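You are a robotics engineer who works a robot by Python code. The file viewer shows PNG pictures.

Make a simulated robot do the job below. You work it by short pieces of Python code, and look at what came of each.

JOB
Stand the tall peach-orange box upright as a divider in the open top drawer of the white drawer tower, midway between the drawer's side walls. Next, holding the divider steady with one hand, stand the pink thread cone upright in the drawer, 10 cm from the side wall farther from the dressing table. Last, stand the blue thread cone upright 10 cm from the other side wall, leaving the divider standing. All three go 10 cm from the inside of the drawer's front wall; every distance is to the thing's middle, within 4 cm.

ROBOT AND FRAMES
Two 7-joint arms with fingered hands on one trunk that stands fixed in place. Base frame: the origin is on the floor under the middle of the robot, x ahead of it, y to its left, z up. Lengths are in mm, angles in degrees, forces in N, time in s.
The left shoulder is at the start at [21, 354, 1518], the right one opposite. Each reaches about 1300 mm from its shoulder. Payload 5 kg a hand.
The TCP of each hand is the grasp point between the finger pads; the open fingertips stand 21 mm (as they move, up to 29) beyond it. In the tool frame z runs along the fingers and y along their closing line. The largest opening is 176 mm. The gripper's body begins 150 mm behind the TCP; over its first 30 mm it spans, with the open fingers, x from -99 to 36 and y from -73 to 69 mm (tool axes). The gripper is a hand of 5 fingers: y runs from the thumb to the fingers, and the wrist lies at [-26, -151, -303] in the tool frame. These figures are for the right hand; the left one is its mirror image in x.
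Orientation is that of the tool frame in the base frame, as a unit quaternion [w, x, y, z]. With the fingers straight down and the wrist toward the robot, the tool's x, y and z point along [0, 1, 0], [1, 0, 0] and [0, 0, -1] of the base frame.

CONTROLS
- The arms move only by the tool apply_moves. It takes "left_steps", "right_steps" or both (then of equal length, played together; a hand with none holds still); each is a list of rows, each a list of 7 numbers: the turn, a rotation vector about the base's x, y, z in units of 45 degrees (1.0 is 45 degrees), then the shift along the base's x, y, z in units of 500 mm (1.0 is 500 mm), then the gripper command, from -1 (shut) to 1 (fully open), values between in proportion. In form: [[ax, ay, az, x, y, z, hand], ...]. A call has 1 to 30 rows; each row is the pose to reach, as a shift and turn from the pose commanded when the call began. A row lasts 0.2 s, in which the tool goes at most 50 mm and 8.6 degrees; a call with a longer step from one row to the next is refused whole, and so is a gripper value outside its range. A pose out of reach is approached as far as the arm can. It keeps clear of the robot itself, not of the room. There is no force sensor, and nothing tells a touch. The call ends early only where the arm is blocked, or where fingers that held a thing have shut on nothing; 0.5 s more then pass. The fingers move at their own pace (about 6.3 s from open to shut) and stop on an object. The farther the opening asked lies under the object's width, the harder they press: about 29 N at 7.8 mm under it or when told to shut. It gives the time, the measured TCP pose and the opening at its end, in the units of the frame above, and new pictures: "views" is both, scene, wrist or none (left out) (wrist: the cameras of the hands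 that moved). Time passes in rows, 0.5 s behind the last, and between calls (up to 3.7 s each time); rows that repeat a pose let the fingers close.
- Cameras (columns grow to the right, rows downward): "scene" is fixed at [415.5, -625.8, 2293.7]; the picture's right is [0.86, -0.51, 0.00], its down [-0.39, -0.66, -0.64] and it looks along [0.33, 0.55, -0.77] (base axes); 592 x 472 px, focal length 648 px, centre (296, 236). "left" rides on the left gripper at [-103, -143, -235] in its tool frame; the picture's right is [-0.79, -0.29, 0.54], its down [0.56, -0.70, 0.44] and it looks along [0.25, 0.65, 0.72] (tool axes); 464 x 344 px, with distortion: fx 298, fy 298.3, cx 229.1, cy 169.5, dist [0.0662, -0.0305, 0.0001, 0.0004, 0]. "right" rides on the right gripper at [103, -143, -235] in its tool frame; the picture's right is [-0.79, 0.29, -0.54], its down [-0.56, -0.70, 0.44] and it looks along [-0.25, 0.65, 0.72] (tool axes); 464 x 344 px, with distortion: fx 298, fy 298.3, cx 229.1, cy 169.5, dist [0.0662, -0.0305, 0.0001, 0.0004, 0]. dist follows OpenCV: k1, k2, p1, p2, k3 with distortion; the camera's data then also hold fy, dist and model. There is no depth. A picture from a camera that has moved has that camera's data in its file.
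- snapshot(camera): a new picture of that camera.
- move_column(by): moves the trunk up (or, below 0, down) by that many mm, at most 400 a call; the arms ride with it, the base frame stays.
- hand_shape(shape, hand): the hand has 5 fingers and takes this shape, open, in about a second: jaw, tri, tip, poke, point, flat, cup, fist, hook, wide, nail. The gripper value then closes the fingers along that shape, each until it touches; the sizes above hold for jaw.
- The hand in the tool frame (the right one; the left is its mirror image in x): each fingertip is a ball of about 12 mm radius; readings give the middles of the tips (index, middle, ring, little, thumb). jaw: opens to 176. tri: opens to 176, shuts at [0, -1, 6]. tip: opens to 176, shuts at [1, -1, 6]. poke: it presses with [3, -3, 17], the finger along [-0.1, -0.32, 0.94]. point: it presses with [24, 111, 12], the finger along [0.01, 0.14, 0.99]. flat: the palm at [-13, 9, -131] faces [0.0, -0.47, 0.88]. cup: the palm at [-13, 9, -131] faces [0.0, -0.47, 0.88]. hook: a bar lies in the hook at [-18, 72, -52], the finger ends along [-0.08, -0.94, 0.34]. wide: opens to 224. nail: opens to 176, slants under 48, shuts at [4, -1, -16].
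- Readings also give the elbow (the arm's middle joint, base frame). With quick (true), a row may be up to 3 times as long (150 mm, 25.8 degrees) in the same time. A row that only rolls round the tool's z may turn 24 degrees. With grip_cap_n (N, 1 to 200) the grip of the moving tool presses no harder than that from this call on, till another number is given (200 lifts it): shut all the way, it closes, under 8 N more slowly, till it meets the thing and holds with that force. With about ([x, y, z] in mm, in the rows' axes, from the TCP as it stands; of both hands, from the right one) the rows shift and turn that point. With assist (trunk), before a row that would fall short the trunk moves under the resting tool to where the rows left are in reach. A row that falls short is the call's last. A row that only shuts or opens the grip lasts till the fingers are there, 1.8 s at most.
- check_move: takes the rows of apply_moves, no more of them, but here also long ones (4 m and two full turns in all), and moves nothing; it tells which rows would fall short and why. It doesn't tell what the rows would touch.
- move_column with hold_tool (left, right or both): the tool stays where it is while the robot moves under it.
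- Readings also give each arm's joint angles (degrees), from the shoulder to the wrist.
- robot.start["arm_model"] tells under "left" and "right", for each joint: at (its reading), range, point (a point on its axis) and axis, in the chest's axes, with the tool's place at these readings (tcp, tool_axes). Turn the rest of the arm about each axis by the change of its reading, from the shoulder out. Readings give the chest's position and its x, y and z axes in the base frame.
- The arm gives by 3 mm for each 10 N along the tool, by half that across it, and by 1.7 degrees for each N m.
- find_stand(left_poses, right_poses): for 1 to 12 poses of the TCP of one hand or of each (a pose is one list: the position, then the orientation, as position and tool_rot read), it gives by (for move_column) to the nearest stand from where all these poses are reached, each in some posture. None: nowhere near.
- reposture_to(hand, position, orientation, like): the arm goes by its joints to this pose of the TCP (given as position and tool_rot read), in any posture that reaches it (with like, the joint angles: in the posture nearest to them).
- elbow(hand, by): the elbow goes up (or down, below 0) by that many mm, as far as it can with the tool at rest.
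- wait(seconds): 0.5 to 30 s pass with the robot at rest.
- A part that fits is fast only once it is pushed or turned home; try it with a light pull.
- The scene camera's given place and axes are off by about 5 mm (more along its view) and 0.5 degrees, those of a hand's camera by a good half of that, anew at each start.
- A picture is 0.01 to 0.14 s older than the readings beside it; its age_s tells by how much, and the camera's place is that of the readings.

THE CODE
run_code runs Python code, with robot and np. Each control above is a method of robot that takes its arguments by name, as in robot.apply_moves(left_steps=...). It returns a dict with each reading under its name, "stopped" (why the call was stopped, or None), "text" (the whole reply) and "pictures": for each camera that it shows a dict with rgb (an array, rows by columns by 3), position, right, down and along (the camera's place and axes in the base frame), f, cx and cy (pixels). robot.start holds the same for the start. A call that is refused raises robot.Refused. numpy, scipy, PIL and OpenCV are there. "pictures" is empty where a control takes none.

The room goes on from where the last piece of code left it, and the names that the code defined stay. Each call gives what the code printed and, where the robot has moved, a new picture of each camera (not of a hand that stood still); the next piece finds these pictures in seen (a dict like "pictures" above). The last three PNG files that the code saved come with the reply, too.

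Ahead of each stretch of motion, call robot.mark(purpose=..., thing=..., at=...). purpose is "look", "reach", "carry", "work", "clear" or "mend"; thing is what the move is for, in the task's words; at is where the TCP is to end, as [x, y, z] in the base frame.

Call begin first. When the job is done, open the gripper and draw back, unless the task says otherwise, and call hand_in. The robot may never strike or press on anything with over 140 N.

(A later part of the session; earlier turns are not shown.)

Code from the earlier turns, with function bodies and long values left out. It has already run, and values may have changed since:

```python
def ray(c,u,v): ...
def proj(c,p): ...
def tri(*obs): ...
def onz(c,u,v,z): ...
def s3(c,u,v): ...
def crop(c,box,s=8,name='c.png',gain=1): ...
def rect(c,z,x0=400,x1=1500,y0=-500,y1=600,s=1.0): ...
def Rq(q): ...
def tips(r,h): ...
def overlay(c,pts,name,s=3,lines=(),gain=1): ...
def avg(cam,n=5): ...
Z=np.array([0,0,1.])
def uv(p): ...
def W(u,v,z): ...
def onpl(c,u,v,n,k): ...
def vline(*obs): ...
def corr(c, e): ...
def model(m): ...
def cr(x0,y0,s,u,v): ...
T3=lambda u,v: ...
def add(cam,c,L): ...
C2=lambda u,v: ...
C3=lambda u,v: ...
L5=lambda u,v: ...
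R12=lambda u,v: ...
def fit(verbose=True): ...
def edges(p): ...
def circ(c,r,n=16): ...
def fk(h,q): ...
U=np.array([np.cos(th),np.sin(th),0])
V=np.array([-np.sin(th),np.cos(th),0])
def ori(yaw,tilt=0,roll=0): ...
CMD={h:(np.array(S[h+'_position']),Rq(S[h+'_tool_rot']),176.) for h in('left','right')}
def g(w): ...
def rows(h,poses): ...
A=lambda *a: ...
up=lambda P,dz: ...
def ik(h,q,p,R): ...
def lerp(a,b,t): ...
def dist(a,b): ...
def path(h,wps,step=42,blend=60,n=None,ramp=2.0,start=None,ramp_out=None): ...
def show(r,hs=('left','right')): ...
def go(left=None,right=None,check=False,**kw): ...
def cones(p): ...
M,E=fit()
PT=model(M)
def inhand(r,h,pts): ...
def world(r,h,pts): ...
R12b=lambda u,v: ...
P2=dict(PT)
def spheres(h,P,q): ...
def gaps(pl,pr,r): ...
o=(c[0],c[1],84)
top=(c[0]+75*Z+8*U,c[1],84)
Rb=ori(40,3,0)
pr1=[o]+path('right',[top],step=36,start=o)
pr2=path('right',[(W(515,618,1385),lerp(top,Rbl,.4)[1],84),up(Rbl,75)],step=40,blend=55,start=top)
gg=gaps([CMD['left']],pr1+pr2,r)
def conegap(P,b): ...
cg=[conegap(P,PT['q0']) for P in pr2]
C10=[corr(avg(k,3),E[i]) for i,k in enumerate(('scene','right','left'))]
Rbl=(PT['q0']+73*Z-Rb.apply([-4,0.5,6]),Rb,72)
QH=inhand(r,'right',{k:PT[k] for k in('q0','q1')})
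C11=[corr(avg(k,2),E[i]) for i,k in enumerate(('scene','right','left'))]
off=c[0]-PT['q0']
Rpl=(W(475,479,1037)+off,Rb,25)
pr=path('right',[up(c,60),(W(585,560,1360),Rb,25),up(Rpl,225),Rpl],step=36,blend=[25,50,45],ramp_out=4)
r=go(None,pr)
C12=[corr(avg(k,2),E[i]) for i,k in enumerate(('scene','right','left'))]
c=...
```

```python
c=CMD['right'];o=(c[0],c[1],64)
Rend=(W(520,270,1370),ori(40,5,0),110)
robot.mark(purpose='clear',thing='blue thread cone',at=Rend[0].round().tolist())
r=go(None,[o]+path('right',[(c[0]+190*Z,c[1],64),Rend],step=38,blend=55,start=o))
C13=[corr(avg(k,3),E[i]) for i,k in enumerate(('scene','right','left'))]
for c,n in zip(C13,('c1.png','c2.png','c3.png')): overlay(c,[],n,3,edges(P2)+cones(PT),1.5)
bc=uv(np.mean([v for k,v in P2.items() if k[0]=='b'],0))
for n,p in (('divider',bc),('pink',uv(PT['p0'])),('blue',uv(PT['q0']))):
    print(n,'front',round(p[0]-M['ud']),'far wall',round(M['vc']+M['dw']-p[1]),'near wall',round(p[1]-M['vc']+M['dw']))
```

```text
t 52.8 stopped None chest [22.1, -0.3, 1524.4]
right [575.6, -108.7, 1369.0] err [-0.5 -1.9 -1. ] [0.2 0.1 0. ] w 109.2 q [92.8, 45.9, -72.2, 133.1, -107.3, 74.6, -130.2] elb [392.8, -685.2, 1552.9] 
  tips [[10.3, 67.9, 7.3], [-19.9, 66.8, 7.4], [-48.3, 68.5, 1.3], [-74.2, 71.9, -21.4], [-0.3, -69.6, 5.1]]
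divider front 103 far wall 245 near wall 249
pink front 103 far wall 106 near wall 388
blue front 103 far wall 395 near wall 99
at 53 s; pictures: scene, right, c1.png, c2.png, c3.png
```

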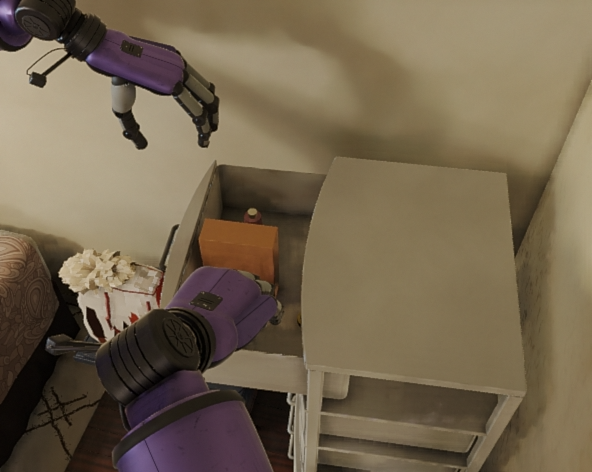

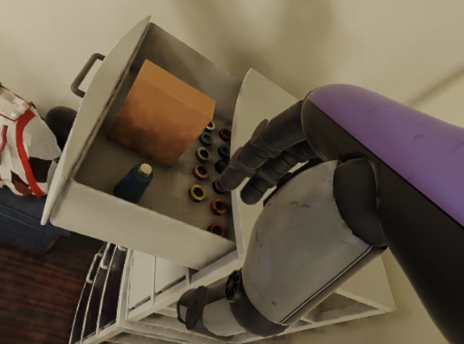

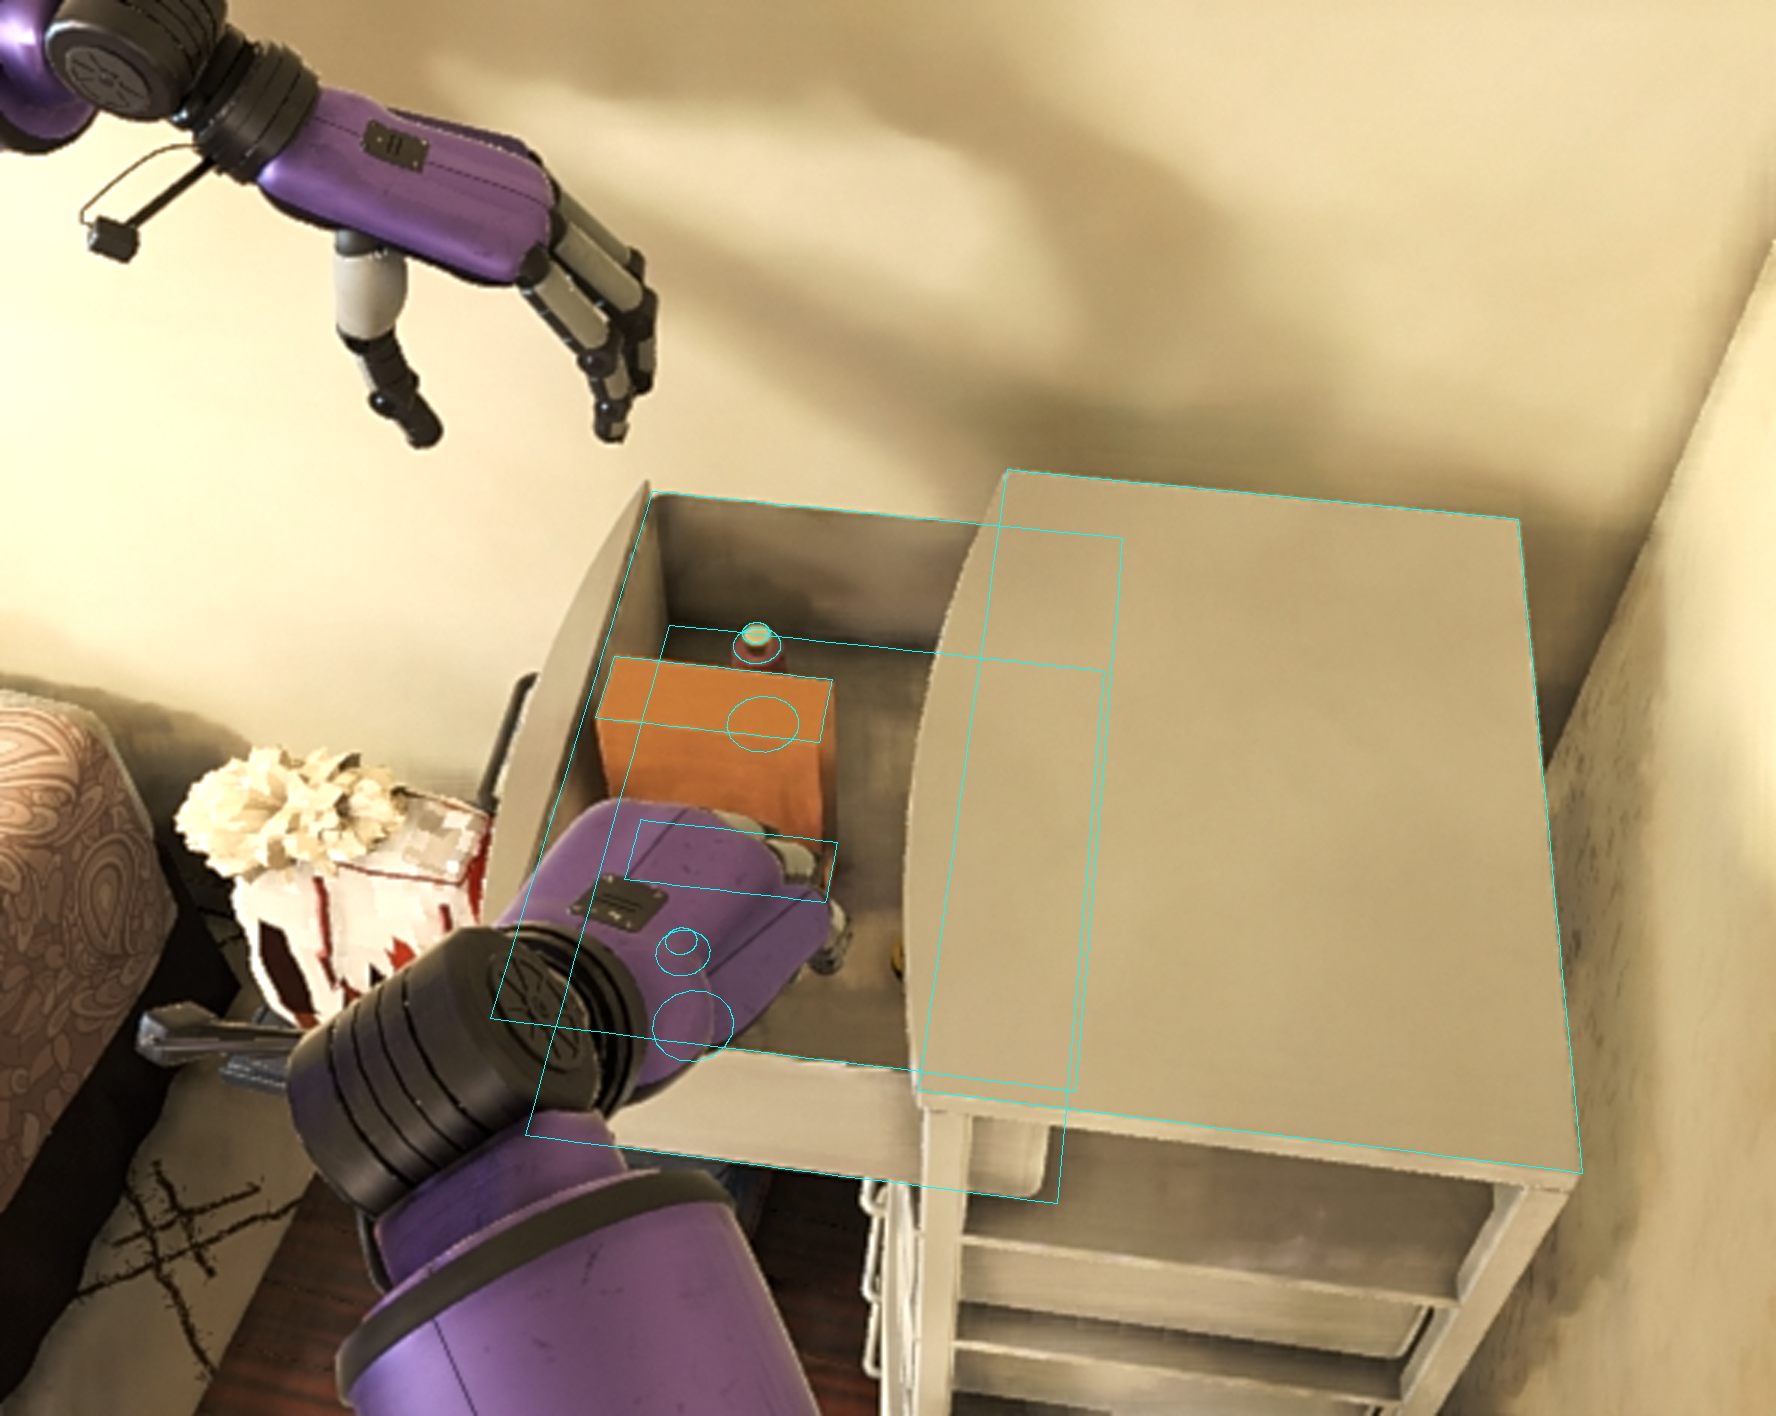

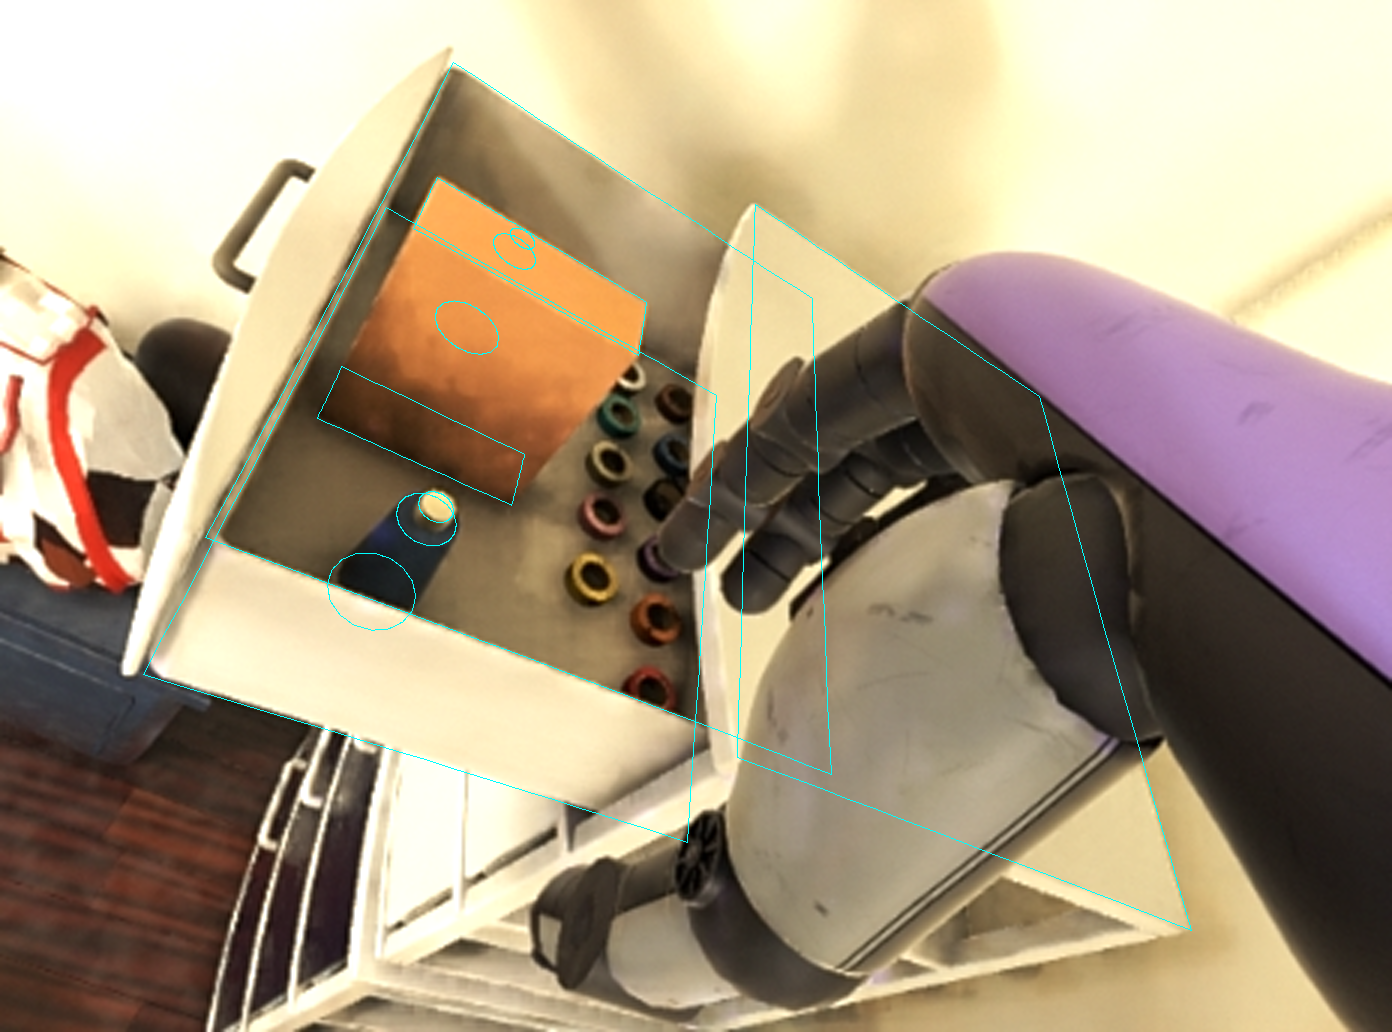

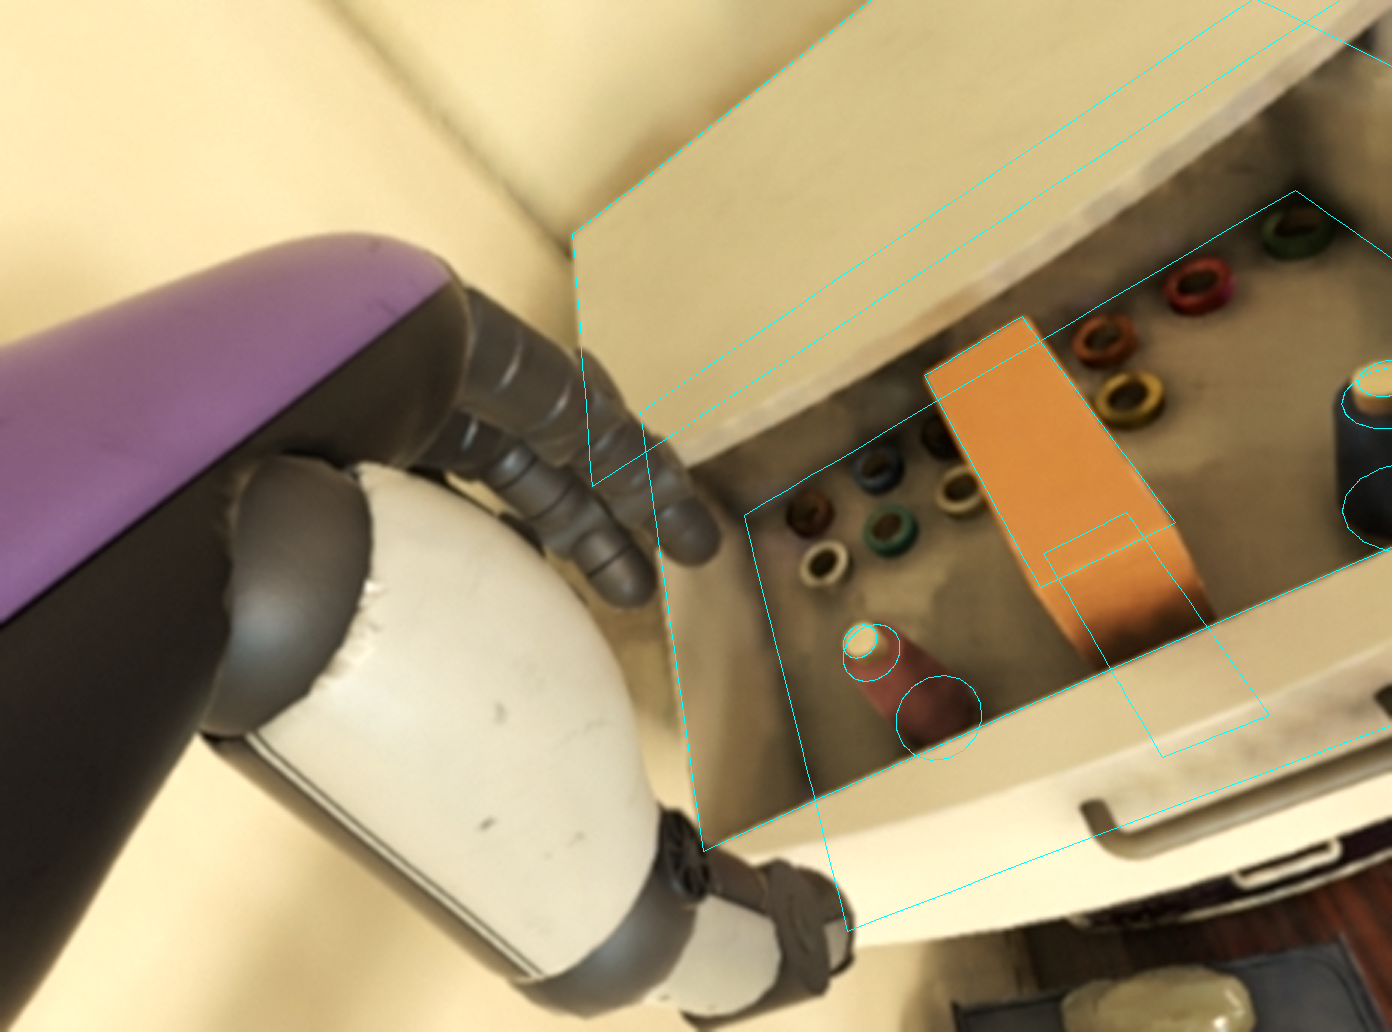

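Request:
hand_in()

```text
Handed in.
```

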